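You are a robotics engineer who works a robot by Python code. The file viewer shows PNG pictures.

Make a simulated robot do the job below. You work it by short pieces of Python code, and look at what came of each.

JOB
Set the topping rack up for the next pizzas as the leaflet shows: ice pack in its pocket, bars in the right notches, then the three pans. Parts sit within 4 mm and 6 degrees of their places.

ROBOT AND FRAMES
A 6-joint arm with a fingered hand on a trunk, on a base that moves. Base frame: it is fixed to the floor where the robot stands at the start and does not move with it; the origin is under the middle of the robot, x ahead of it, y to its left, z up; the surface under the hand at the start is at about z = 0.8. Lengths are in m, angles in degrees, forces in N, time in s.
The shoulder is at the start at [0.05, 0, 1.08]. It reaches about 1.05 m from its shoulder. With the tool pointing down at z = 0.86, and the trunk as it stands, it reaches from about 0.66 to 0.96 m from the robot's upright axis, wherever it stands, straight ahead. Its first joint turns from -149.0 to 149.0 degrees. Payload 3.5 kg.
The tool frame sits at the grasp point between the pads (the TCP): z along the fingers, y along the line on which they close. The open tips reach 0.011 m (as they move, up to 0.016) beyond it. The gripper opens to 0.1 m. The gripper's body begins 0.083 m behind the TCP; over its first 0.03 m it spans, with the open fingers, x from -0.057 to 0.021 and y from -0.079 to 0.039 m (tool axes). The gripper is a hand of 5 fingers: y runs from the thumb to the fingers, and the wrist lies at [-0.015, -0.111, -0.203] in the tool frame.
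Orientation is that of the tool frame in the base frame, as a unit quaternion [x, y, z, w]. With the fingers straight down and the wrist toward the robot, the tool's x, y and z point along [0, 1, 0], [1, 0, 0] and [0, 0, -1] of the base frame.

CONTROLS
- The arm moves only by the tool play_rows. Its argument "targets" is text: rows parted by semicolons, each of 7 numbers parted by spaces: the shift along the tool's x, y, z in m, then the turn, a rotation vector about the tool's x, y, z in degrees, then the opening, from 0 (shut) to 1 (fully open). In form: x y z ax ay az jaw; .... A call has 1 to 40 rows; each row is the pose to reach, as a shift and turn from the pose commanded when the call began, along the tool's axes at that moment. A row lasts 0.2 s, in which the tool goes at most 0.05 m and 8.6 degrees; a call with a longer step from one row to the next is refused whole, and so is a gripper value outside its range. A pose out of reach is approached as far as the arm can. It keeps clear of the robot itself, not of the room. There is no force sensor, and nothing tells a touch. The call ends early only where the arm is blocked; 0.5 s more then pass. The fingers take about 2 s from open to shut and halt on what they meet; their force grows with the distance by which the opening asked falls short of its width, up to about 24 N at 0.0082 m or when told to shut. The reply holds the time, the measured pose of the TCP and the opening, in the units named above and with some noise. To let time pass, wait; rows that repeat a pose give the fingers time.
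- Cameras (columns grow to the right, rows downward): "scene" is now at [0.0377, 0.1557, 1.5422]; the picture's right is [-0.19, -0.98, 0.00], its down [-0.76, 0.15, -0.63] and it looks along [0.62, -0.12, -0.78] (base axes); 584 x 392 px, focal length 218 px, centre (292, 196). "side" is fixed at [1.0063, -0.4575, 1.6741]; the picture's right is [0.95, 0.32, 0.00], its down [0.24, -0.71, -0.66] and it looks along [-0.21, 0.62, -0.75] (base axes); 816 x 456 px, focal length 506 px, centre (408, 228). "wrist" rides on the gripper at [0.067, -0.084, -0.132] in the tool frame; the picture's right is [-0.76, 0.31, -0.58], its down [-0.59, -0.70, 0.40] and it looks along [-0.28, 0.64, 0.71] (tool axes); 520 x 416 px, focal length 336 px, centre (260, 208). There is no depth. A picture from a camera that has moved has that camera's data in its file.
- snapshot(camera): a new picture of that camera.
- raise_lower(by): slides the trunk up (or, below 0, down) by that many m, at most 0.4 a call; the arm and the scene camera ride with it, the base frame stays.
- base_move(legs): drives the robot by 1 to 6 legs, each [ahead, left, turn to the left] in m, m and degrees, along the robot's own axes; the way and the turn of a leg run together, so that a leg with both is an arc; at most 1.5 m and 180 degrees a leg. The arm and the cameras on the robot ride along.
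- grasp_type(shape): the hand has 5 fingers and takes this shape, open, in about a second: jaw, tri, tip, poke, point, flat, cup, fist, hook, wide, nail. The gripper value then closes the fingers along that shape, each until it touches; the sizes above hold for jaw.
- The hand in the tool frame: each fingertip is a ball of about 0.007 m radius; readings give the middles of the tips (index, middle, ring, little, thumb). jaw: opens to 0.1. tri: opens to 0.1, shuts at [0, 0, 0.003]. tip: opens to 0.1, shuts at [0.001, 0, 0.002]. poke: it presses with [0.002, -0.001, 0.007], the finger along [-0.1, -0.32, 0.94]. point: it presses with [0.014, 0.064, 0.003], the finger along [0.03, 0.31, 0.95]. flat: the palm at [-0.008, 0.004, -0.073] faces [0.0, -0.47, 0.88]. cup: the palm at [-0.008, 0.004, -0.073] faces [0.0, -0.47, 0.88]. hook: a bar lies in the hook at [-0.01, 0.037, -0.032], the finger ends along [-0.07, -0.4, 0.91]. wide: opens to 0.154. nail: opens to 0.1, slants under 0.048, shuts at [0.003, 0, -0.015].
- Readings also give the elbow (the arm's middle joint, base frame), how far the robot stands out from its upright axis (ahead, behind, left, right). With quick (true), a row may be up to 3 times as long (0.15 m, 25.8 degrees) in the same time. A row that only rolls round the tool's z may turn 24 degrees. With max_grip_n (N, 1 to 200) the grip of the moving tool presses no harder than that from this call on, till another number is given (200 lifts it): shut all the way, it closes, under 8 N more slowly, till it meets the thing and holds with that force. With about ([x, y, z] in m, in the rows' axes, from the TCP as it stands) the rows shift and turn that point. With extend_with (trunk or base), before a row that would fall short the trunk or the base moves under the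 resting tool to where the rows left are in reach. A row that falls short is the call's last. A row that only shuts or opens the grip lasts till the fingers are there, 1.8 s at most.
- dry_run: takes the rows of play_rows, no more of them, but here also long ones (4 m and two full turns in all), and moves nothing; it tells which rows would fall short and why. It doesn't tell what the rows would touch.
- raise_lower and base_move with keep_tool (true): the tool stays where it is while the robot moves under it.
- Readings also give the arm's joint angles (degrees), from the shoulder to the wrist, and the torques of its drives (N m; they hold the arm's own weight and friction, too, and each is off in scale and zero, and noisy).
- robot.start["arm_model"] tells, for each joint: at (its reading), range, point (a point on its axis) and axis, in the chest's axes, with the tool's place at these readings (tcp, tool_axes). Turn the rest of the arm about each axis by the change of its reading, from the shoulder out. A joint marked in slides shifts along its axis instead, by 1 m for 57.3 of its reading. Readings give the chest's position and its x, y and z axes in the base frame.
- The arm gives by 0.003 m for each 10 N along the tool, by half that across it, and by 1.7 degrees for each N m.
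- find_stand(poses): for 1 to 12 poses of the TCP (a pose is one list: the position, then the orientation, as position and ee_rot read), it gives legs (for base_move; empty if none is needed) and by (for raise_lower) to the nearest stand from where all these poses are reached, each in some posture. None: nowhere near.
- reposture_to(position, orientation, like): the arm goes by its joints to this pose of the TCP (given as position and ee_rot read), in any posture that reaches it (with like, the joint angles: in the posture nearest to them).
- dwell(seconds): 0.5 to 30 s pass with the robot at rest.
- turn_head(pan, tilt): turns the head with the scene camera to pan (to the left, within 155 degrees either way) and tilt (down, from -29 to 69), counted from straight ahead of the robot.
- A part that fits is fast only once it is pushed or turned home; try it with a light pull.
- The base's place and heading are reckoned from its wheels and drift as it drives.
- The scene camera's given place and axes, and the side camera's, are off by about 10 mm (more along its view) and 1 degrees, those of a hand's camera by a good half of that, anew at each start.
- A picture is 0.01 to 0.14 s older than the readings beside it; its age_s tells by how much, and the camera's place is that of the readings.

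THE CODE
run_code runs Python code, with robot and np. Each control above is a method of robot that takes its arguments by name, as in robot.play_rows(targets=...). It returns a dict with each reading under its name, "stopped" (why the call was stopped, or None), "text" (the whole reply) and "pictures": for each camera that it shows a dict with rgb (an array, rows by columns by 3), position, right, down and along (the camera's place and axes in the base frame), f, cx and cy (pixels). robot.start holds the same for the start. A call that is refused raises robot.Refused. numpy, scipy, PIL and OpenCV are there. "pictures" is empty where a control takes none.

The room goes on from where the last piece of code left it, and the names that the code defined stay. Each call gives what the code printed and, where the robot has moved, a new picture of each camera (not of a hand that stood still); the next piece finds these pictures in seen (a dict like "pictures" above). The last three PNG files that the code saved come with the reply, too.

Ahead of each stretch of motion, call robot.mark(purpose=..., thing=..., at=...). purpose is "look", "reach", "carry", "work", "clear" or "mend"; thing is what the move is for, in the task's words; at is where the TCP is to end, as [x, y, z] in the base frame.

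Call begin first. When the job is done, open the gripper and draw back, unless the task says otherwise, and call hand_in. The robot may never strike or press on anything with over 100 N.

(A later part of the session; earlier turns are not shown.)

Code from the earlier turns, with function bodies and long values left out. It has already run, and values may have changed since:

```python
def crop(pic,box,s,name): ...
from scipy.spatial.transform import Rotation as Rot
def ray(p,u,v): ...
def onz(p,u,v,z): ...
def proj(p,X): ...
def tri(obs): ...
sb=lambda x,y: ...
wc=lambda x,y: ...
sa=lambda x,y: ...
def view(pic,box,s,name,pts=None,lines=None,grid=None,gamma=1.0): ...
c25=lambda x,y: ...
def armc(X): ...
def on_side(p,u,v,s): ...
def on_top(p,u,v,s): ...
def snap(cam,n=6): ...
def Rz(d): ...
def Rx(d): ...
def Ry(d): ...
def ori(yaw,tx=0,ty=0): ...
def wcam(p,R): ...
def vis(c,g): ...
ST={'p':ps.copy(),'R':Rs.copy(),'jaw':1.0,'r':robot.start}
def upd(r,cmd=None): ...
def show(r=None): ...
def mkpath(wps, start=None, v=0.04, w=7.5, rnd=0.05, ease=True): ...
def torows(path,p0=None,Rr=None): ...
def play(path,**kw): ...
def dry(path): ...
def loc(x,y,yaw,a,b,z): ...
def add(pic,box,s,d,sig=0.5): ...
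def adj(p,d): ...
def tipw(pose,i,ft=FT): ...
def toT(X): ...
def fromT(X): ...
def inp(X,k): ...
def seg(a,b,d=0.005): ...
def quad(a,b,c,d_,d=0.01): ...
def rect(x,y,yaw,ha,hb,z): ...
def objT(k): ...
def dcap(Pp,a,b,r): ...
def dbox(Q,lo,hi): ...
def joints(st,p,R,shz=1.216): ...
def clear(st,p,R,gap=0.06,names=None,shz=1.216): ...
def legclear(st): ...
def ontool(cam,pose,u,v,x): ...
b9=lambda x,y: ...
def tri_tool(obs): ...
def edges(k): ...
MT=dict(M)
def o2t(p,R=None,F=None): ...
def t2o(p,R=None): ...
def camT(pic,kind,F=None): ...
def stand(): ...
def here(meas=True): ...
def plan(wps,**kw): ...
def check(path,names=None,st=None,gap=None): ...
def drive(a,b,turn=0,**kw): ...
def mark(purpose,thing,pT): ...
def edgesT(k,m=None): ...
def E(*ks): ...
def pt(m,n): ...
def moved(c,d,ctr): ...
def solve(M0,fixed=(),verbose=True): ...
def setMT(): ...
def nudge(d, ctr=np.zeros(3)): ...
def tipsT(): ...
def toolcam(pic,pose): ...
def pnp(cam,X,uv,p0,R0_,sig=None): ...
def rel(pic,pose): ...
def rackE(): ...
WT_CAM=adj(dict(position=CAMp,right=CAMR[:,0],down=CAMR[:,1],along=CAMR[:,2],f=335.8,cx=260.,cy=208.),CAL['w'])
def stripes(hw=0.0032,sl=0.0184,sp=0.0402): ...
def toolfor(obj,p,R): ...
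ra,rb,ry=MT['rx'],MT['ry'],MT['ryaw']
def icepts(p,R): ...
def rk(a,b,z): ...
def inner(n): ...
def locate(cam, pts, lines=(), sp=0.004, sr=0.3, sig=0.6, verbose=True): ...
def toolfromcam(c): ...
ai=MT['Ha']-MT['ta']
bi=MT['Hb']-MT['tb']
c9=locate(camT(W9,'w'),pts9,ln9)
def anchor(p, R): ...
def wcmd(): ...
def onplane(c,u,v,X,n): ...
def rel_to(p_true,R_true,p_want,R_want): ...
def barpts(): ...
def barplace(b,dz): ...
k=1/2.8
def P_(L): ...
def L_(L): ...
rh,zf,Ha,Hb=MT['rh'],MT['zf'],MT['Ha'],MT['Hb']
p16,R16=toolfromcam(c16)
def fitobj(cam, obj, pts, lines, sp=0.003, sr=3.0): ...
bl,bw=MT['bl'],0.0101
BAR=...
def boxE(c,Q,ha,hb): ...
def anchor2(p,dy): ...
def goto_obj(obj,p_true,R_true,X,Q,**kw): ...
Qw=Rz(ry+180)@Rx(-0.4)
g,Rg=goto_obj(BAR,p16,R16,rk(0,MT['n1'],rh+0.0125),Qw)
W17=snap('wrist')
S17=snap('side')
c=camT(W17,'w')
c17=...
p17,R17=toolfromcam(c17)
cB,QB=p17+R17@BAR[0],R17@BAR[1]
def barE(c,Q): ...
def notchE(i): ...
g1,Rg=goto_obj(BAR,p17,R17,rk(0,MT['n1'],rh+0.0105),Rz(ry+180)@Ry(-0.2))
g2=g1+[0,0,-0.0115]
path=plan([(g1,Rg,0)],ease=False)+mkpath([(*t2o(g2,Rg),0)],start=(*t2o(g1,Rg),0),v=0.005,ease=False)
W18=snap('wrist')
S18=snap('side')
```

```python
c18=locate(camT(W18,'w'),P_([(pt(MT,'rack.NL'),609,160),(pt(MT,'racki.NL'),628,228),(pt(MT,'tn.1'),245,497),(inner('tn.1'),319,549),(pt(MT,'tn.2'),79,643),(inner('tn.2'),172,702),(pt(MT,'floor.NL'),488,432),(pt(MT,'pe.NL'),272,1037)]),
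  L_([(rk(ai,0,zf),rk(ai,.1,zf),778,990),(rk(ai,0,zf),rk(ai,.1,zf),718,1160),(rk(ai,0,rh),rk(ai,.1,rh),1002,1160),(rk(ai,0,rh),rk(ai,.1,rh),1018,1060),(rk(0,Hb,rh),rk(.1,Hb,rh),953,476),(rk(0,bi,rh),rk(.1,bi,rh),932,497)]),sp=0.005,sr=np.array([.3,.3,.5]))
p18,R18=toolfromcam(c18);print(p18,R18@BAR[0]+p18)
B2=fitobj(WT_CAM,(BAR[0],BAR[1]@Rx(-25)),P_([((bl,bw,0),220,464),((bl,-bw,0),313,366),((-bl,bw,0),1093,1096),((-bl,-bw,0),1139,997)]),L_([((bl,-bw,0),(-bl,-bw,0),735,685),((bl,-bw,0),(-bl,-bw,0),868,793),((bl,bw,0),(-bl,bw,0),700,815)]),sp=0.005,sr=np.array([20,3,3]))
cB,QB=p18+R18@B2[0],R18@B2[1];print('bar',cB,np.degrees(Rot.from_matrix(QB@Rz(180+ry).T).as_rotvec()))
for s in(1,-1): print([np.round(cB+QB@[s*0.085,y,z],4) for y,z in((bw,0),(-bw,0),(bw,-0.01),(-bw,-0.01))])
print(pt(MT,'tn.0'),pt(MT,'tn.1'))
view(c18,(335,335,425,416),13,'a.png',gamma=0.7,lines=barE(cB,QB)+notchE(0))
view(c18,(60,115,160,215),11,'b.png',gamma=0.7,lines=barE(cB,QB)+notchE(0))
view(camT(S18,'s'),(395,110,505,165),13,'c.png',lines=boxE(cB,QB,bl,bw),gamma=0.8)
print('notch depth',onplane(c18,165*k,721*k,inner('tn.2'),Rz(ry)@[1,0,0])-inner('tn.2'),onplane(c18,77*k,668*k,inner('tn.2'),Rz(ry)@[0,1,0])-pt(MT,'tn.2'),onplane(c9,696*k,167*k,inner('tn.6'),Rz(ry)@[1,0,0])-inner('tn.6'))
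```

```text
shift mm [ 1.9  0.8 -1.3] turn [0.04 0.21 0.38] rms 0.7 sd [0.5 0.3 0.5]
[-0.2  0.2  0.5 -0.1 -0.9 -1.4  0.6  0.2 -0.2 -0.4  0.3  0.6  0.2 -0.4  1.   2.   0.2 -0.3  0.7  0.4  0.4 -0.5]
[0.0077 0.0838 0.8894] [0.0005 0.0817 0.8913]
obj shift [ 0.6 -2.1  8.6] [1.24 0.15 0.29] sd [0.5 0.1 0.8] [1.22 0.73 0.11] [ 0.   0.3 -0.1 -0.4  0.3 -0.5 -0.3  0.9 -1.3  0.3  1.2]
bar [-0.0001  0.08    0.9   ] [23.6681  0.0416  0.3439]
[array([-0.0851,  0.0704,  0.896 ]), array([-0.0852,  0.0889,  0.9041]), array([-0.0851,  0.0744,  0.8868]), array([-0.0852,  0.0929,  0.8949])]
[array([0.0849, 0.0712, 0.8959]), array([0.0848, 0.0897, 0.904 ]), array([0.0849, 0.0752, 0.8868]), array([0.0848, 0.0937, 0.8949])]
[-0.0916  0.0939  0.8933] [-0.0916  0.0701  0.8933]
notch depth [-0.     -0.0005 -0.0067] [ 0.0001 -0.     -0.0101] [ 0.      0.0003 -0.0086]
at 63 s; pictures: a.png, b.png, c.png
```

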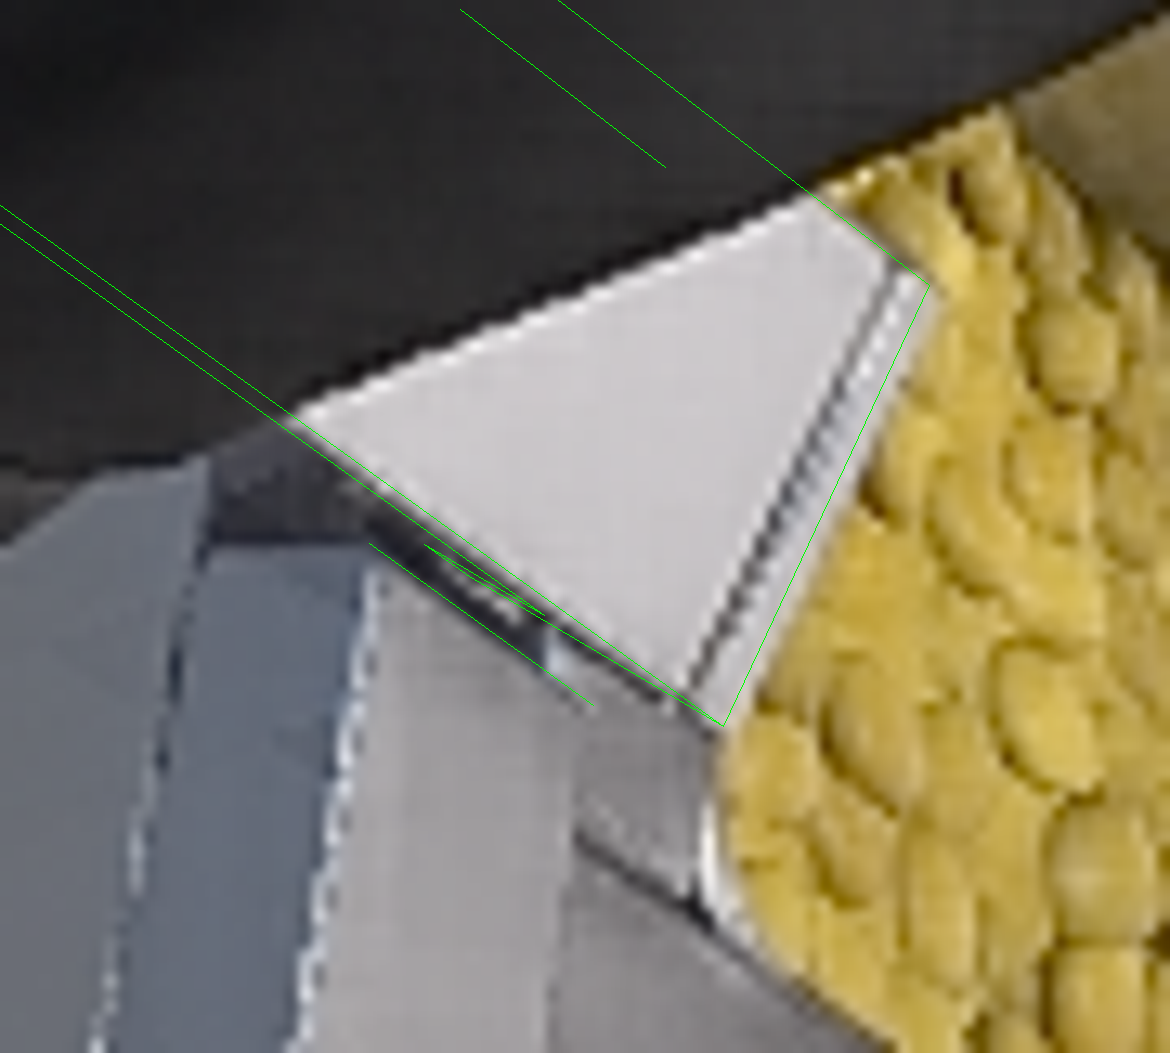

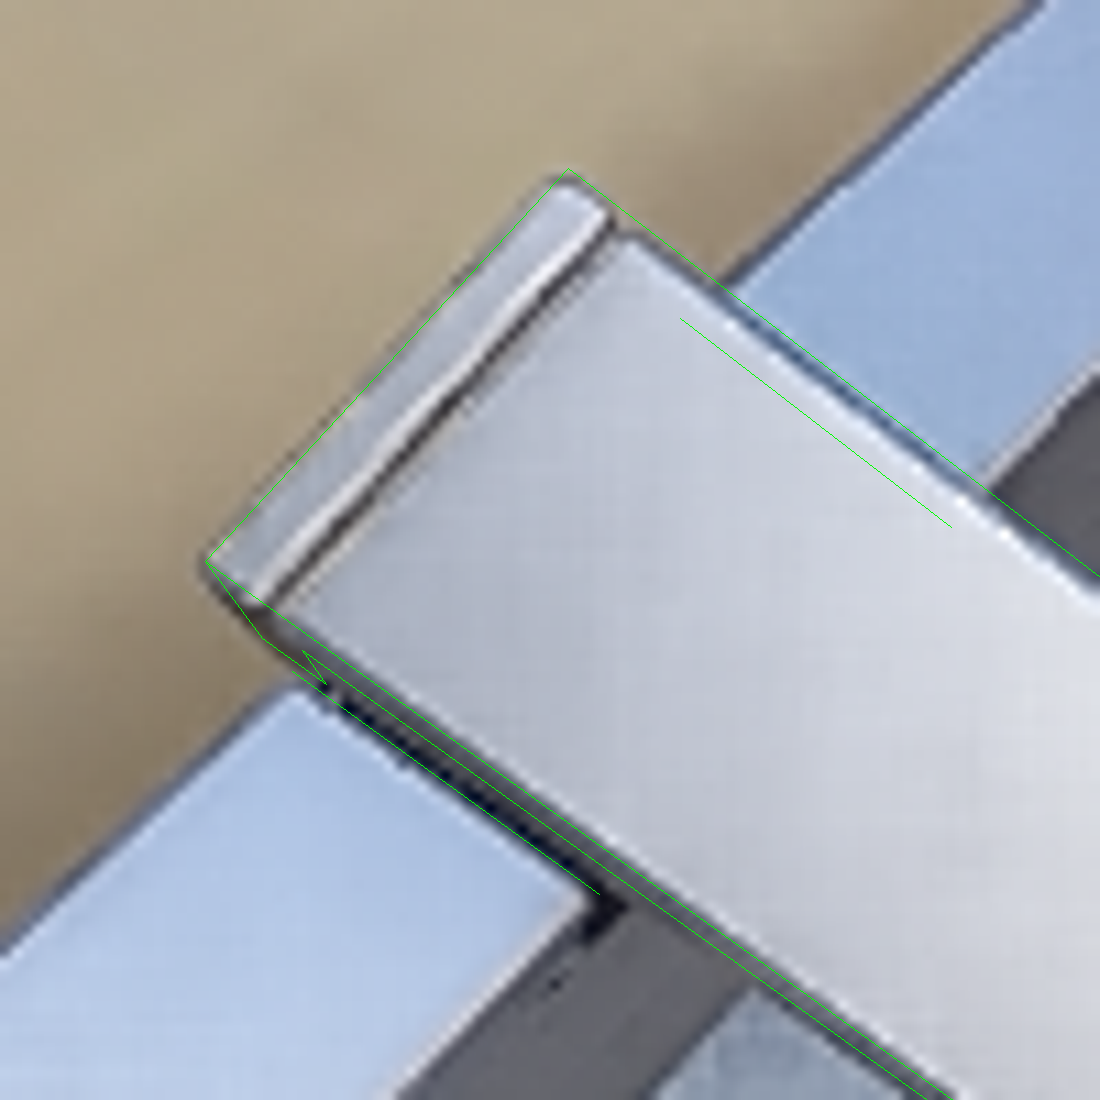

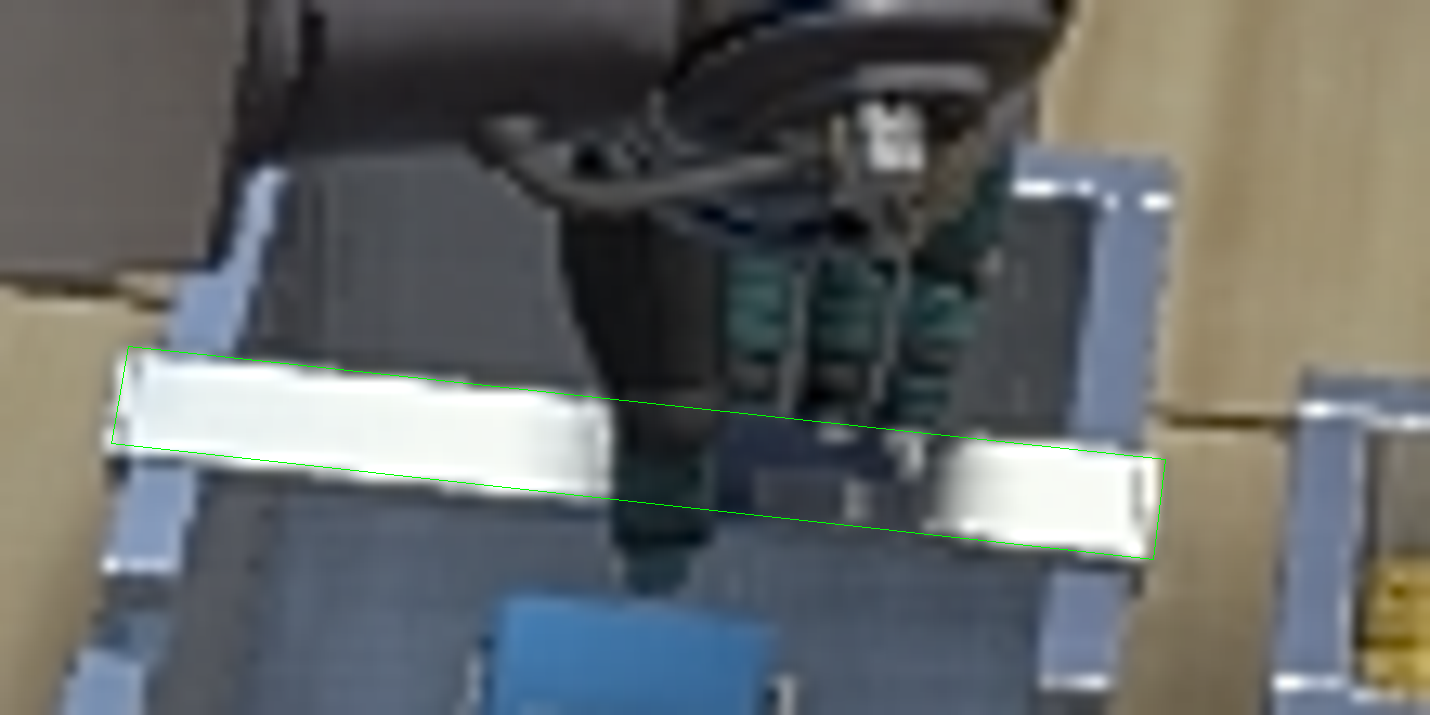

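```python
pc,Rc=here(False)
g=pc+[0,-0.0022,0.0008];Rg=Rz(-0.5)@Rc
mark('mend','first bar',g)
play(plan([(g,Rg,0)],ease=False))
W19=snap('wrist',3)
play(plan([(g,Rg,0.36)],ease=False));show()
W20=snap('wrist');S20=snap('side')
view(W19,(0,60,520,416),2.2,'b.png',gamma=0.7)
view(W20,(0,0,520,416),2.8,'a.png',gamma=0.7)
view(camT(S20,'s'),(395,110,505,165),13,'c.png',lines=boxE(rk(0,MT['n1'],rh),Rz(ry),bl,bw),gamma=0.8)
```

```text
err mm [-0.3 -1.8  3.9] deg [ 0.1  -0.19 -0.09]
err mm [ 0.1 -2.   3.4] deg [ 0.09 -0.07 -0.09]
  stopped None
  time 65.1
  position [0.7839, 0.4625, 0.893]
  ee_rot [-0.094, 0.995, -0.011, -0.007]
  finger_gap 0.0381
  fingertips [[0.0059, 0.0248, 0.0038], [-0.0111, 0.0254, 0.0036], [-0.0282, 0.025, 0.0002], [-0.0418, 0.0273, -0.0121], [0.0002, -0.0265, 0.0019]]
  joint angles [-36.9, 81.4, 0.0, 18.1, 34.9, -68.3, -72.7]
  joint torques [0.13, 21.52, 0.15, -3.88, 0.83, 0.28, 0.04]
  trunk travel left (down, up) [-0.712, -0.002]
  robot x, y, heading [0.151, -0.1175, 0.1]
  chest position [0.1469, -0.1157, 1.2182]
at 65 s; pictures: scene, wrist, side, b.png, a.png, c.png
```

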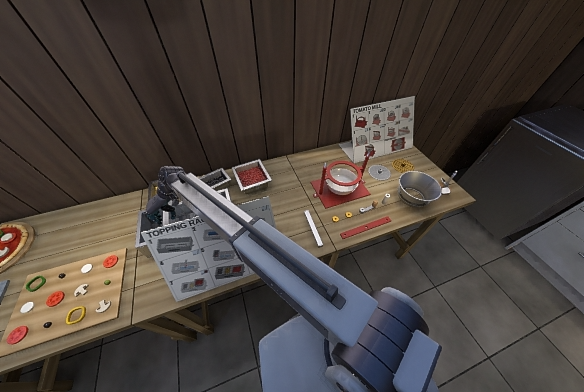

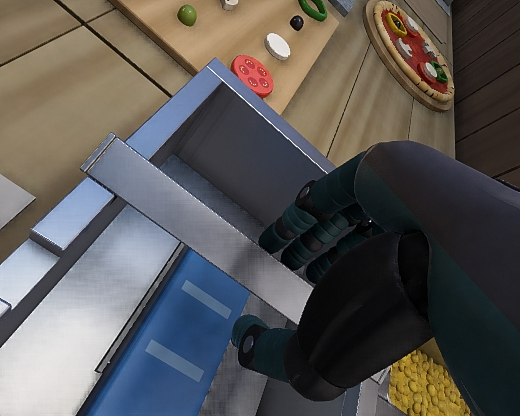

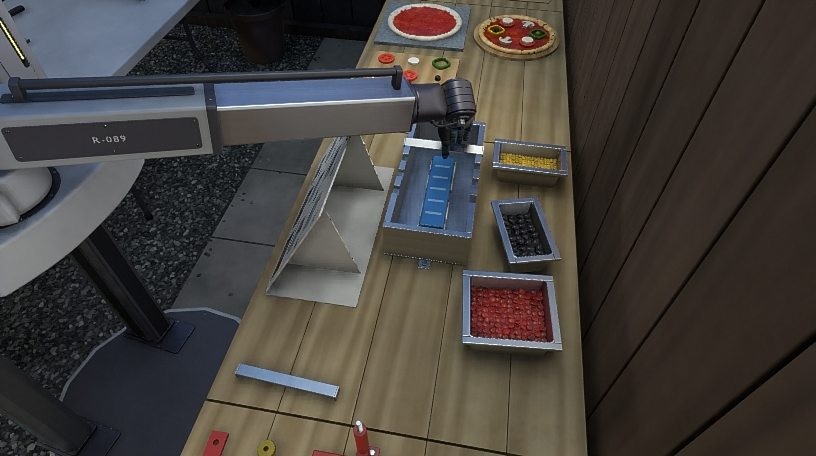

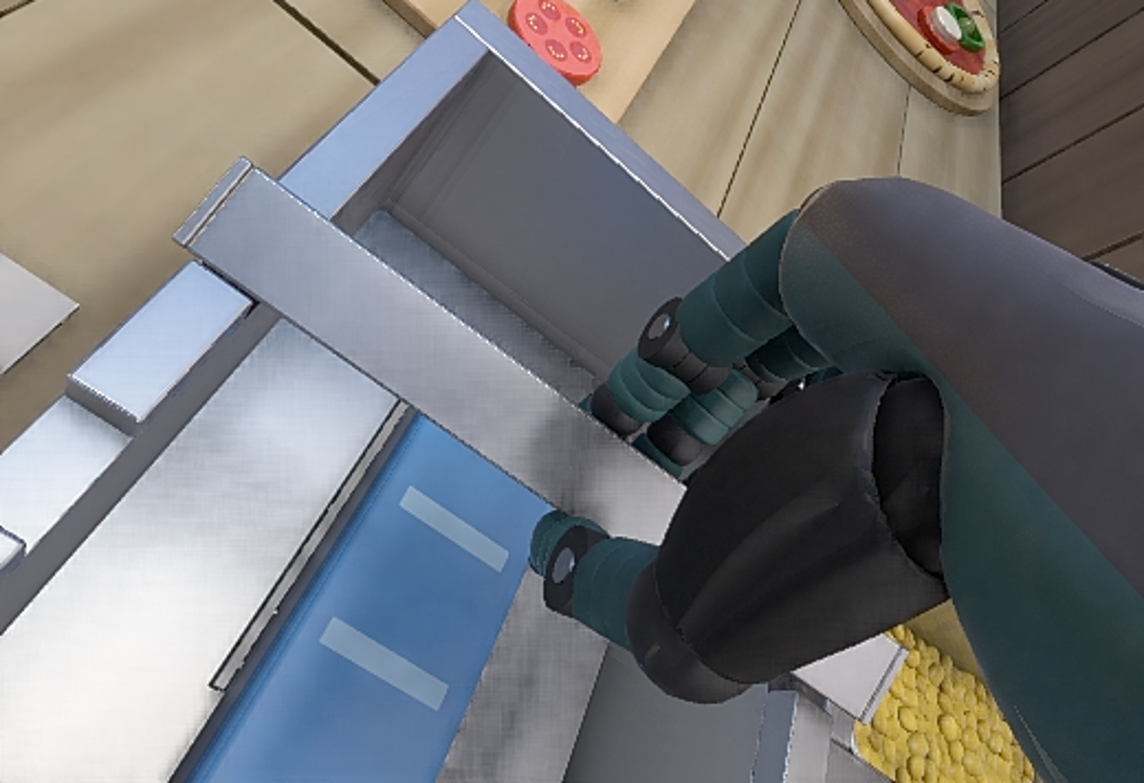

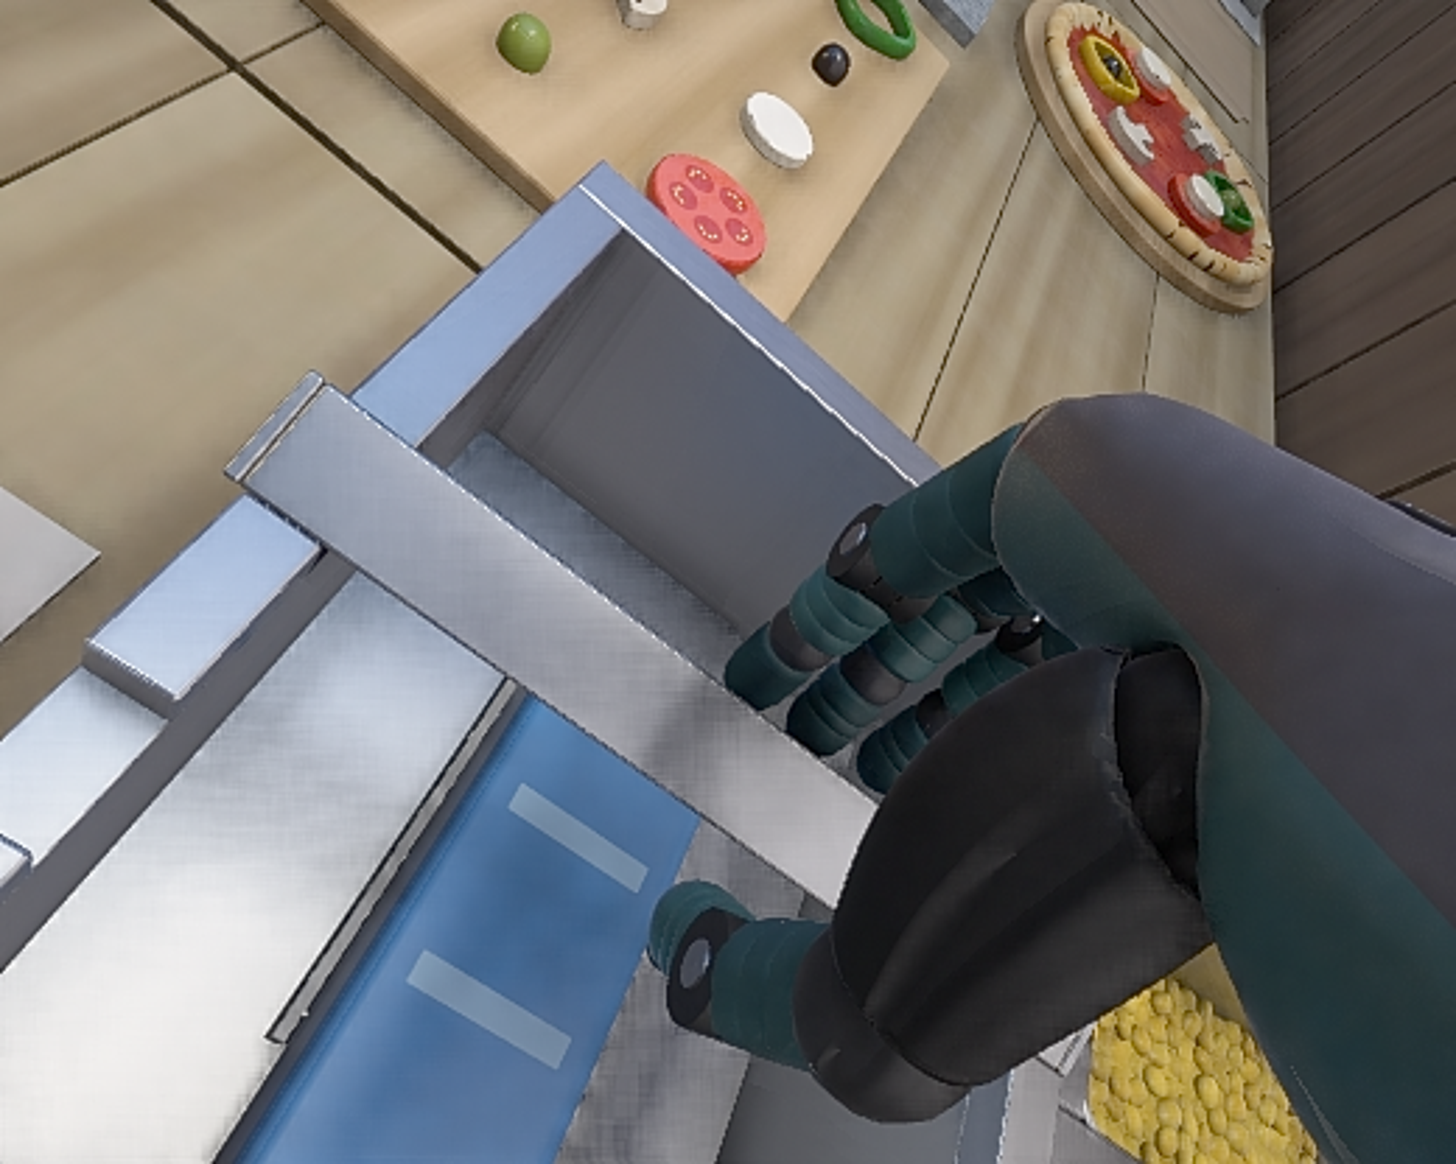

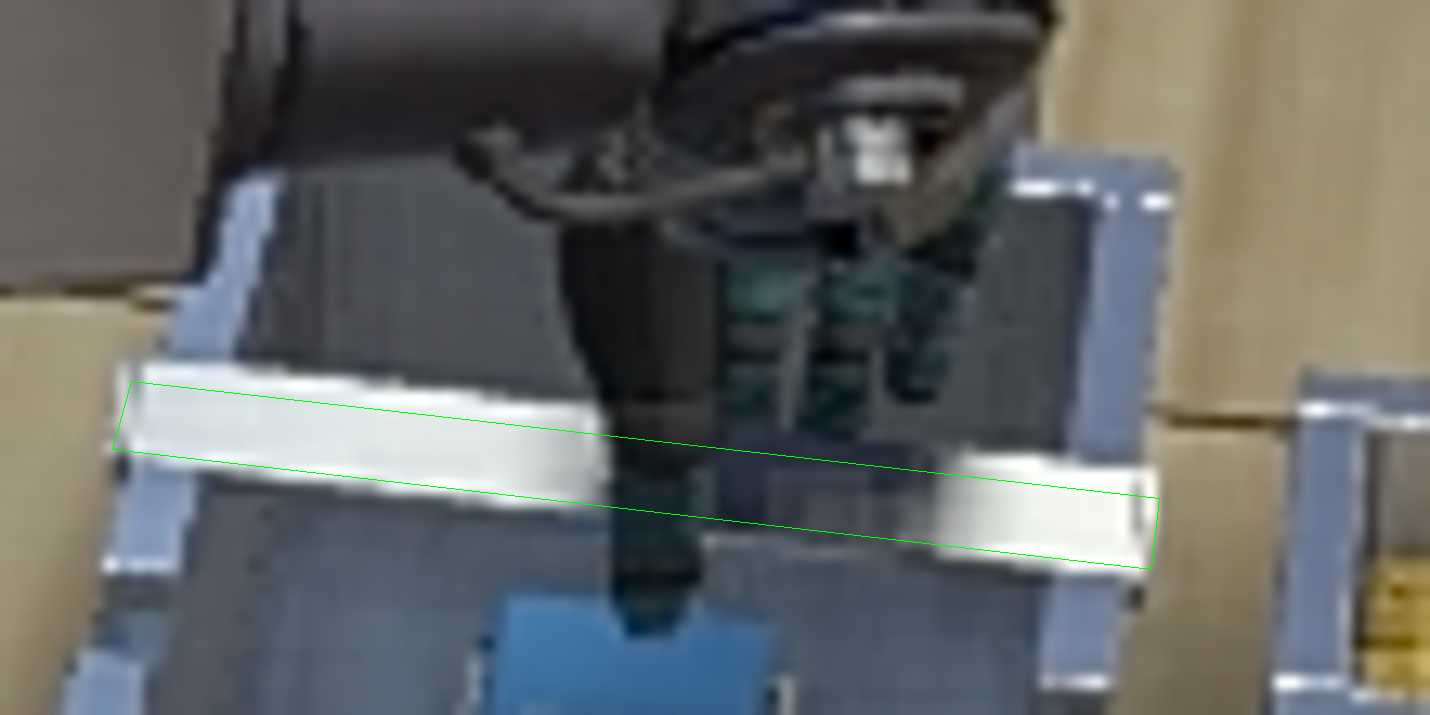

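```python
view(W20,(70,120,160,215),14,'a.png',gamma=0.7,grid=10)
view(W20,(335,350,410,416),16,'b.png',gamma=0.7,grid=10)
view(W20,(0,170,130,330),8,'c.png',gamma=0.7,grid=10)
```

```text
at 65 s; pictures: a.png, b.png, c.png
```

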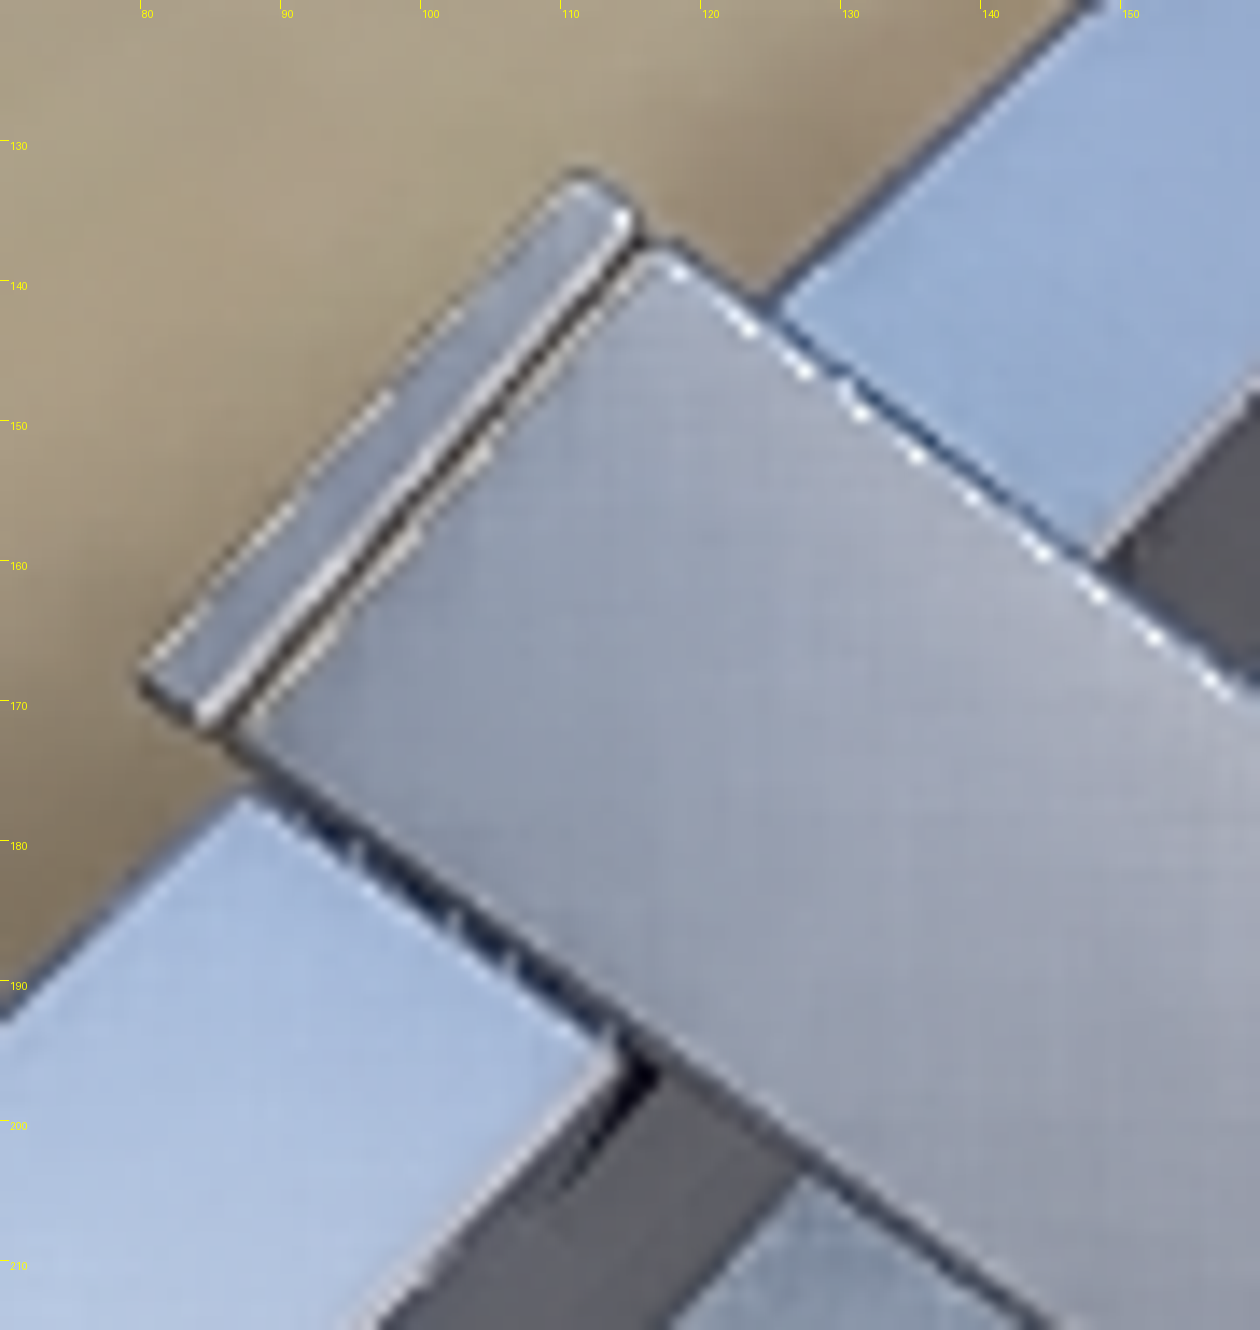

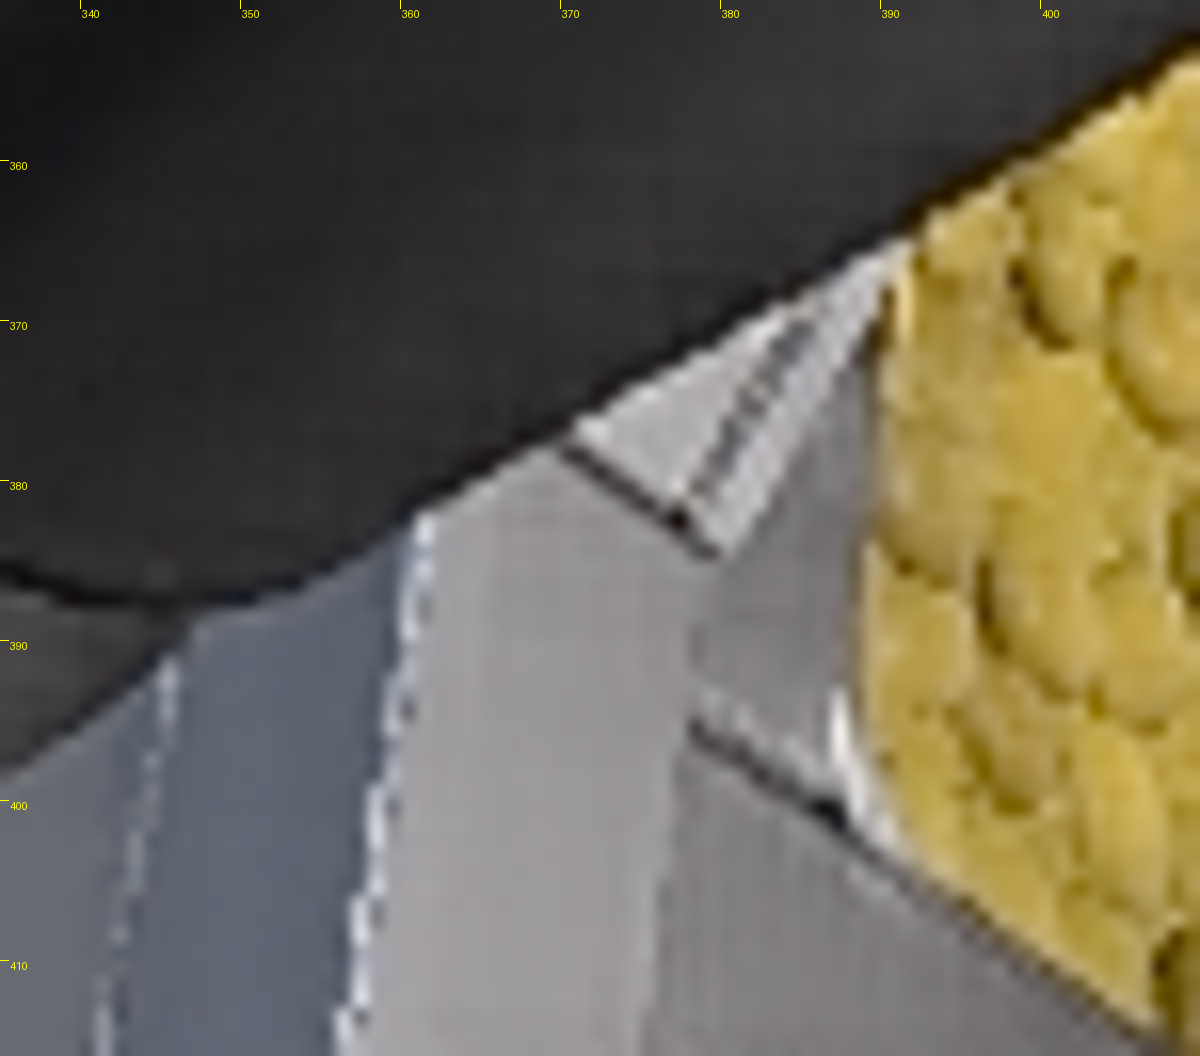

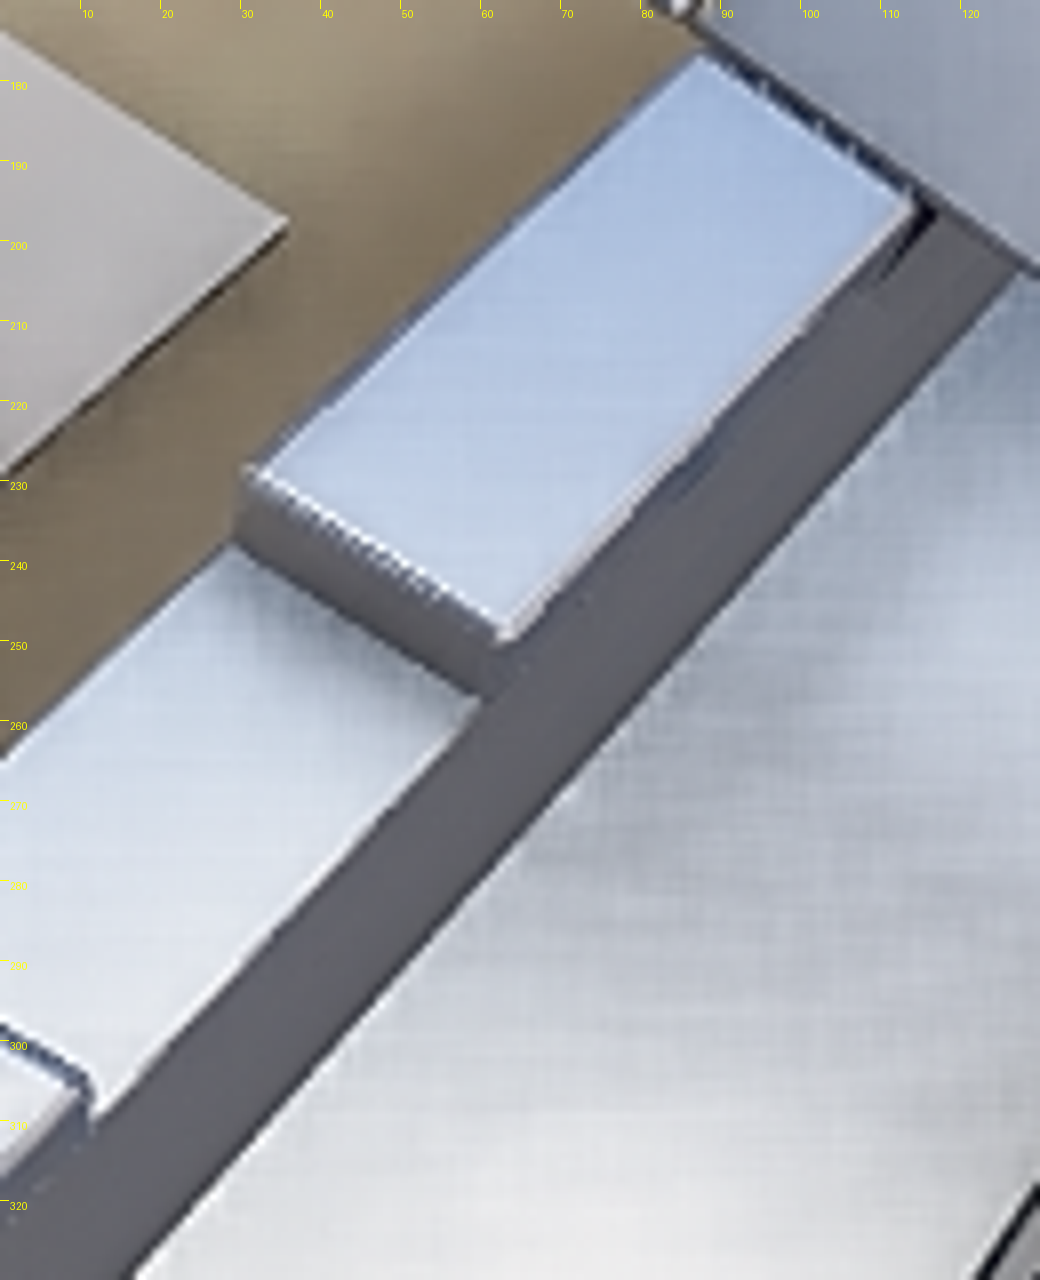

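```python
c20=locate(camT(W20,'w'),P_([(pt(MT,'rack.NL'),603,160),(pt(MT,'racki.NL'),623,227),(pt(MT,'floor.NL'),484,431),(pt(MT,'pe.NL'),273,1034)]),
  L_([(rk(ai,0,zf),rk(ai,.1,zf),751,1060),(rk(ai,0,zf),rk(ai,.1,zf),717,1160),(rk(0,Hb,rh),rk(.1,Hb,rh),943,470),(rk(0,bi,rh),rk(.1,bi,rh),918,489)])+
  [(rk(ai,0,rh),rk(ai,.1,rh),356.3,415),(rk(ai,0,rh),rk(ai,.1,rh),361,383),(rk(Ha,0,rh),rk(Ha,.1,rh),375,414),(rk(-Ha,0,rh),rk(-Ha,.1,rh),31,226.7),(rk(-Ha,0,rh),rk(-Ha,.1,rh),85,176.6),(rk(-ai,0,rh),rk(-ai,.1,rh),65,249),(rk(-ai,0,rh),rk(-ai,.1,rh),112,199.5),(rk(-ai,0,zf),rk(-ai,.1,zf),17,329)],sp=0.005,sr=np.array([.3,.3,.5]))
p20,R20=toolfromcam(c20);print('tool',p20)
zT=MT['zt']+rh
for n,uv in dict(t1o=(87.3,175.2),t1i=(115.3,195.3),t2o=(29.8,228.3),t2i=(63,250.8),t3i=(12.3,304.3),t3o=(0,297.3)).items(): print(n,onz(c20,*uv,zT))
print('floor of notch',onplane(c20,60.3,257.5,rk(-ai,0,0),Rz(ry)@[1,0,0]),onplane(c20,29,238,rk(0,0.0385,0),Rz(ry)@[0,1,0]))
B3=fitobj(WT_CAM,B2,[((bl,bw,0),79.3,168),((bl,-bw,0),111.2,130.7),((-bl,bw,0),380.2,385.3)],[((bl,-bw,0),(-bl,-bw,0),159.5,168.5),((bl,-bw,0),(-bl,-bw,0),878*k,803*k),((bl,bw,0),(-bl,bw,0),144,214),((bl,bw,0),(-bl,bw,0),835*k,909*k),((-bl,bw,0),(-bl,-bw,0),391.5,366)],sp=0.005,sr=np.array([20,3,3]))
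cB,QB=p20+R20@B3[0],R20@B3[1];print('bar',cB,np.degrees(Rot.from_matrix(QB@Rz(180+ry).T).as_rotvec()))
for s in(1,-1): print([np.round(cB+QB@[s*0.085,y,z],4) for y,z in((bw,0),(-bw,0),(bw,-0.01),(-bw,-0.01))])
print('tips',np.array([p20+R20@np.array(t) for t in ST['r']['fingertips']]))
view(camT(S20,'s'),(395,110,505,165),13,'c.png',lines=boxE(cB,QB,bl,bw),gamma=0.8)
```

```text
shift mm [ 2.6  0.3 -2. ] turn [0.19 0.08 0.43] rms 0.62 sd [0.5 1.2 0.5]
[ 0.   0.2  0.6 -0.  -0.3 -0.3  1.4  1.7  0.6  0.4  0.4  0.1  0.7  0.3 -0.7 -0.1 -0.5  0.5  0.7 -0.1]
tool [0.008  0.082  0.8904]
t1o [-0.0916  0.0698  0.8933]
t1i [-0.0779  0.0698  0.8933]
t2o [-0.0916  0.0391  0.8933]
t2i [-0.0779  0.0387  0.8933]
t3i [-0.0779  0.0158  0.8933]
t3o [-0.0822  0.0158  0.8933]
floor of notch [-0.078   0.0389  0.8839] [-0.0913  0.039   0.8833]
obj shift [-0.1  0.1 -3.9] [-7.08 -1.76 -0.  ] sd [0.4 0.1 0.7] [1.99 0.61 0.09] [-0.  -0.4  0.1  0.2  0.4 -0.7  0.2 -0.6 -0.2 -0.5 -0.2]
bar [0.0002 0.0796 0.8973] [31.3353  1.4611  0.3158]
[array([-0.0848,  0.0701,  0.8941]), array([-0.0848,  0.0873,  0.9046]), array([-0.0851,  0.0753,  0.8855]), array([-0.085 ,  0.0925,  0.896 ])]
[array([0.0851, 0.0719, 0.8901]), array([0.0852, 0.0892, 0.9006]), array([0.0849, 0.0771, 0.8815]), array([0.0849, 0.0944, 0.892 ])]
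tips [[0.0011 0.1065 0.8863]
 [0.018  0.1077 0.8862]
 [0.0352 0.108  0.8894]
 [0.0489 0.111  0.9014]
 [0.0087 0.0555 0.8888]]
at 65 s; pictures: c.png
```

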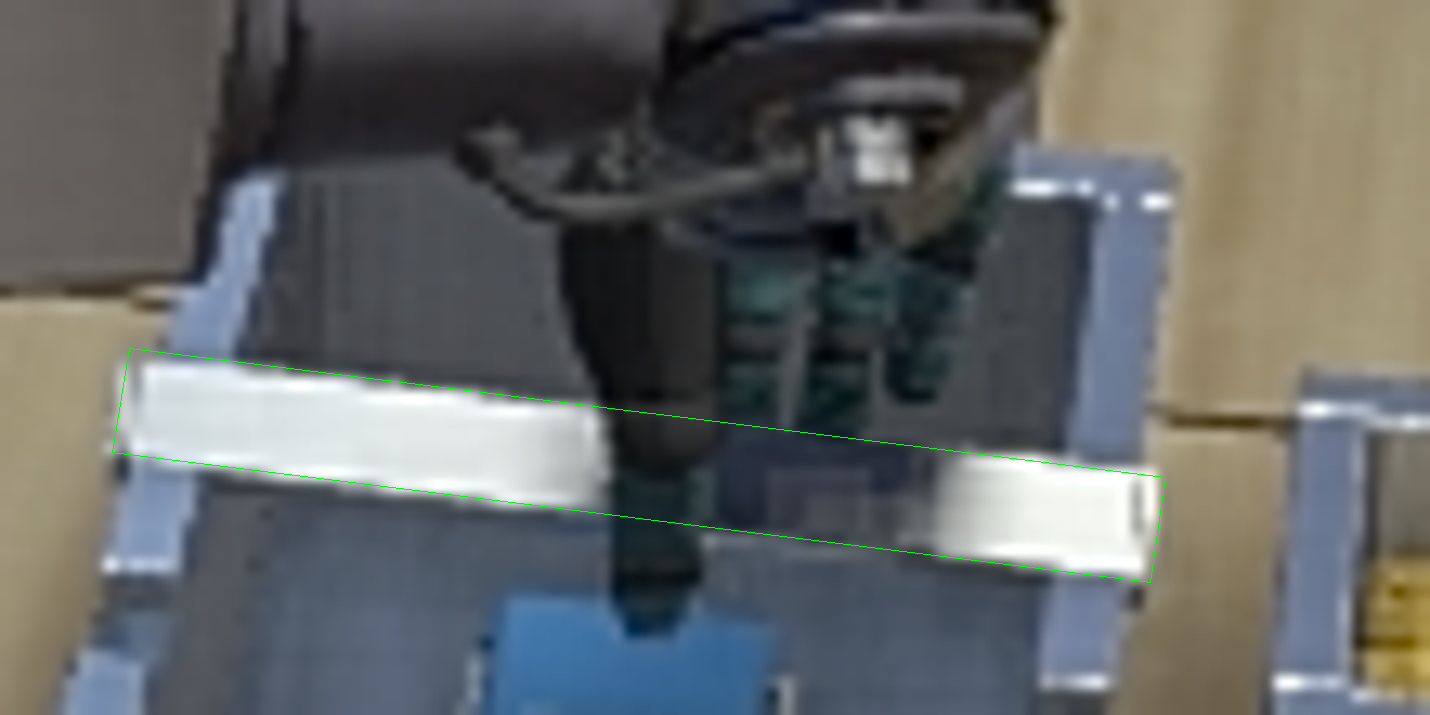

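```python
pc,Rc=here(False)
mark('mend','first bar',pc+[0,-0.0125,0.002])
path=[(*t2o(pc+np.array(d),Rc),0.36) for d in [(0,-0.002,0.007),(0,-0.006,0.012),(0,-0.0095,0.012),(0,-0.012,0.011),(0,-0.0125,0.008),(0,-0.0125,0.005),(0,-0.0125,0.002)]]
play(path);show()
W21=snap('wrist');S21=snap('side')
view(W21,(0,0,520,416),2.8,'a.png',gamma=0.7)
view(camT(S21,'s'),(395,110,505,165),13,'c.png',lines=boxE(rk(0,MT['n1'],rh),Rz(ry),bl,bw),gamma=0.8)
```

```text
err mm [-0.5  1.4  3.5] deg [ 0.09 -0.07 -0.09]
  stopped None
  time 67.0
  position [0.7853, 0.4536, 0.8951]
  ee_rot [-0.094, 0.995, -0.011, -0.007]
  finger_gap 0.0363
  fingertips [[0.0056, 0.0276, 0.0036], [-0.0114, 0.0258, 0.0044], [-0.0283, 0.0273, 0.0016], [-0.0418, 0.0273, -0.0121], [0.0003, -0.026, 0.0029]]
  joint angles [-36.2, 81.6, 0.0, 17.8, 35.0, -69.0, -73.1]
  joint torques [4.76, 19.46, 0.63, -5.37, -0.31, 0.04, -0.02]
  trunk travel left (down, up) [-0.712, -0.002]
  robot x, y, heading [0.151, -0.1174, 0.1]
  chest position [0.1467, -0.1152, 1.2181]
at 67 s; pictures: scene, wrist, side, a.png, c.png
```

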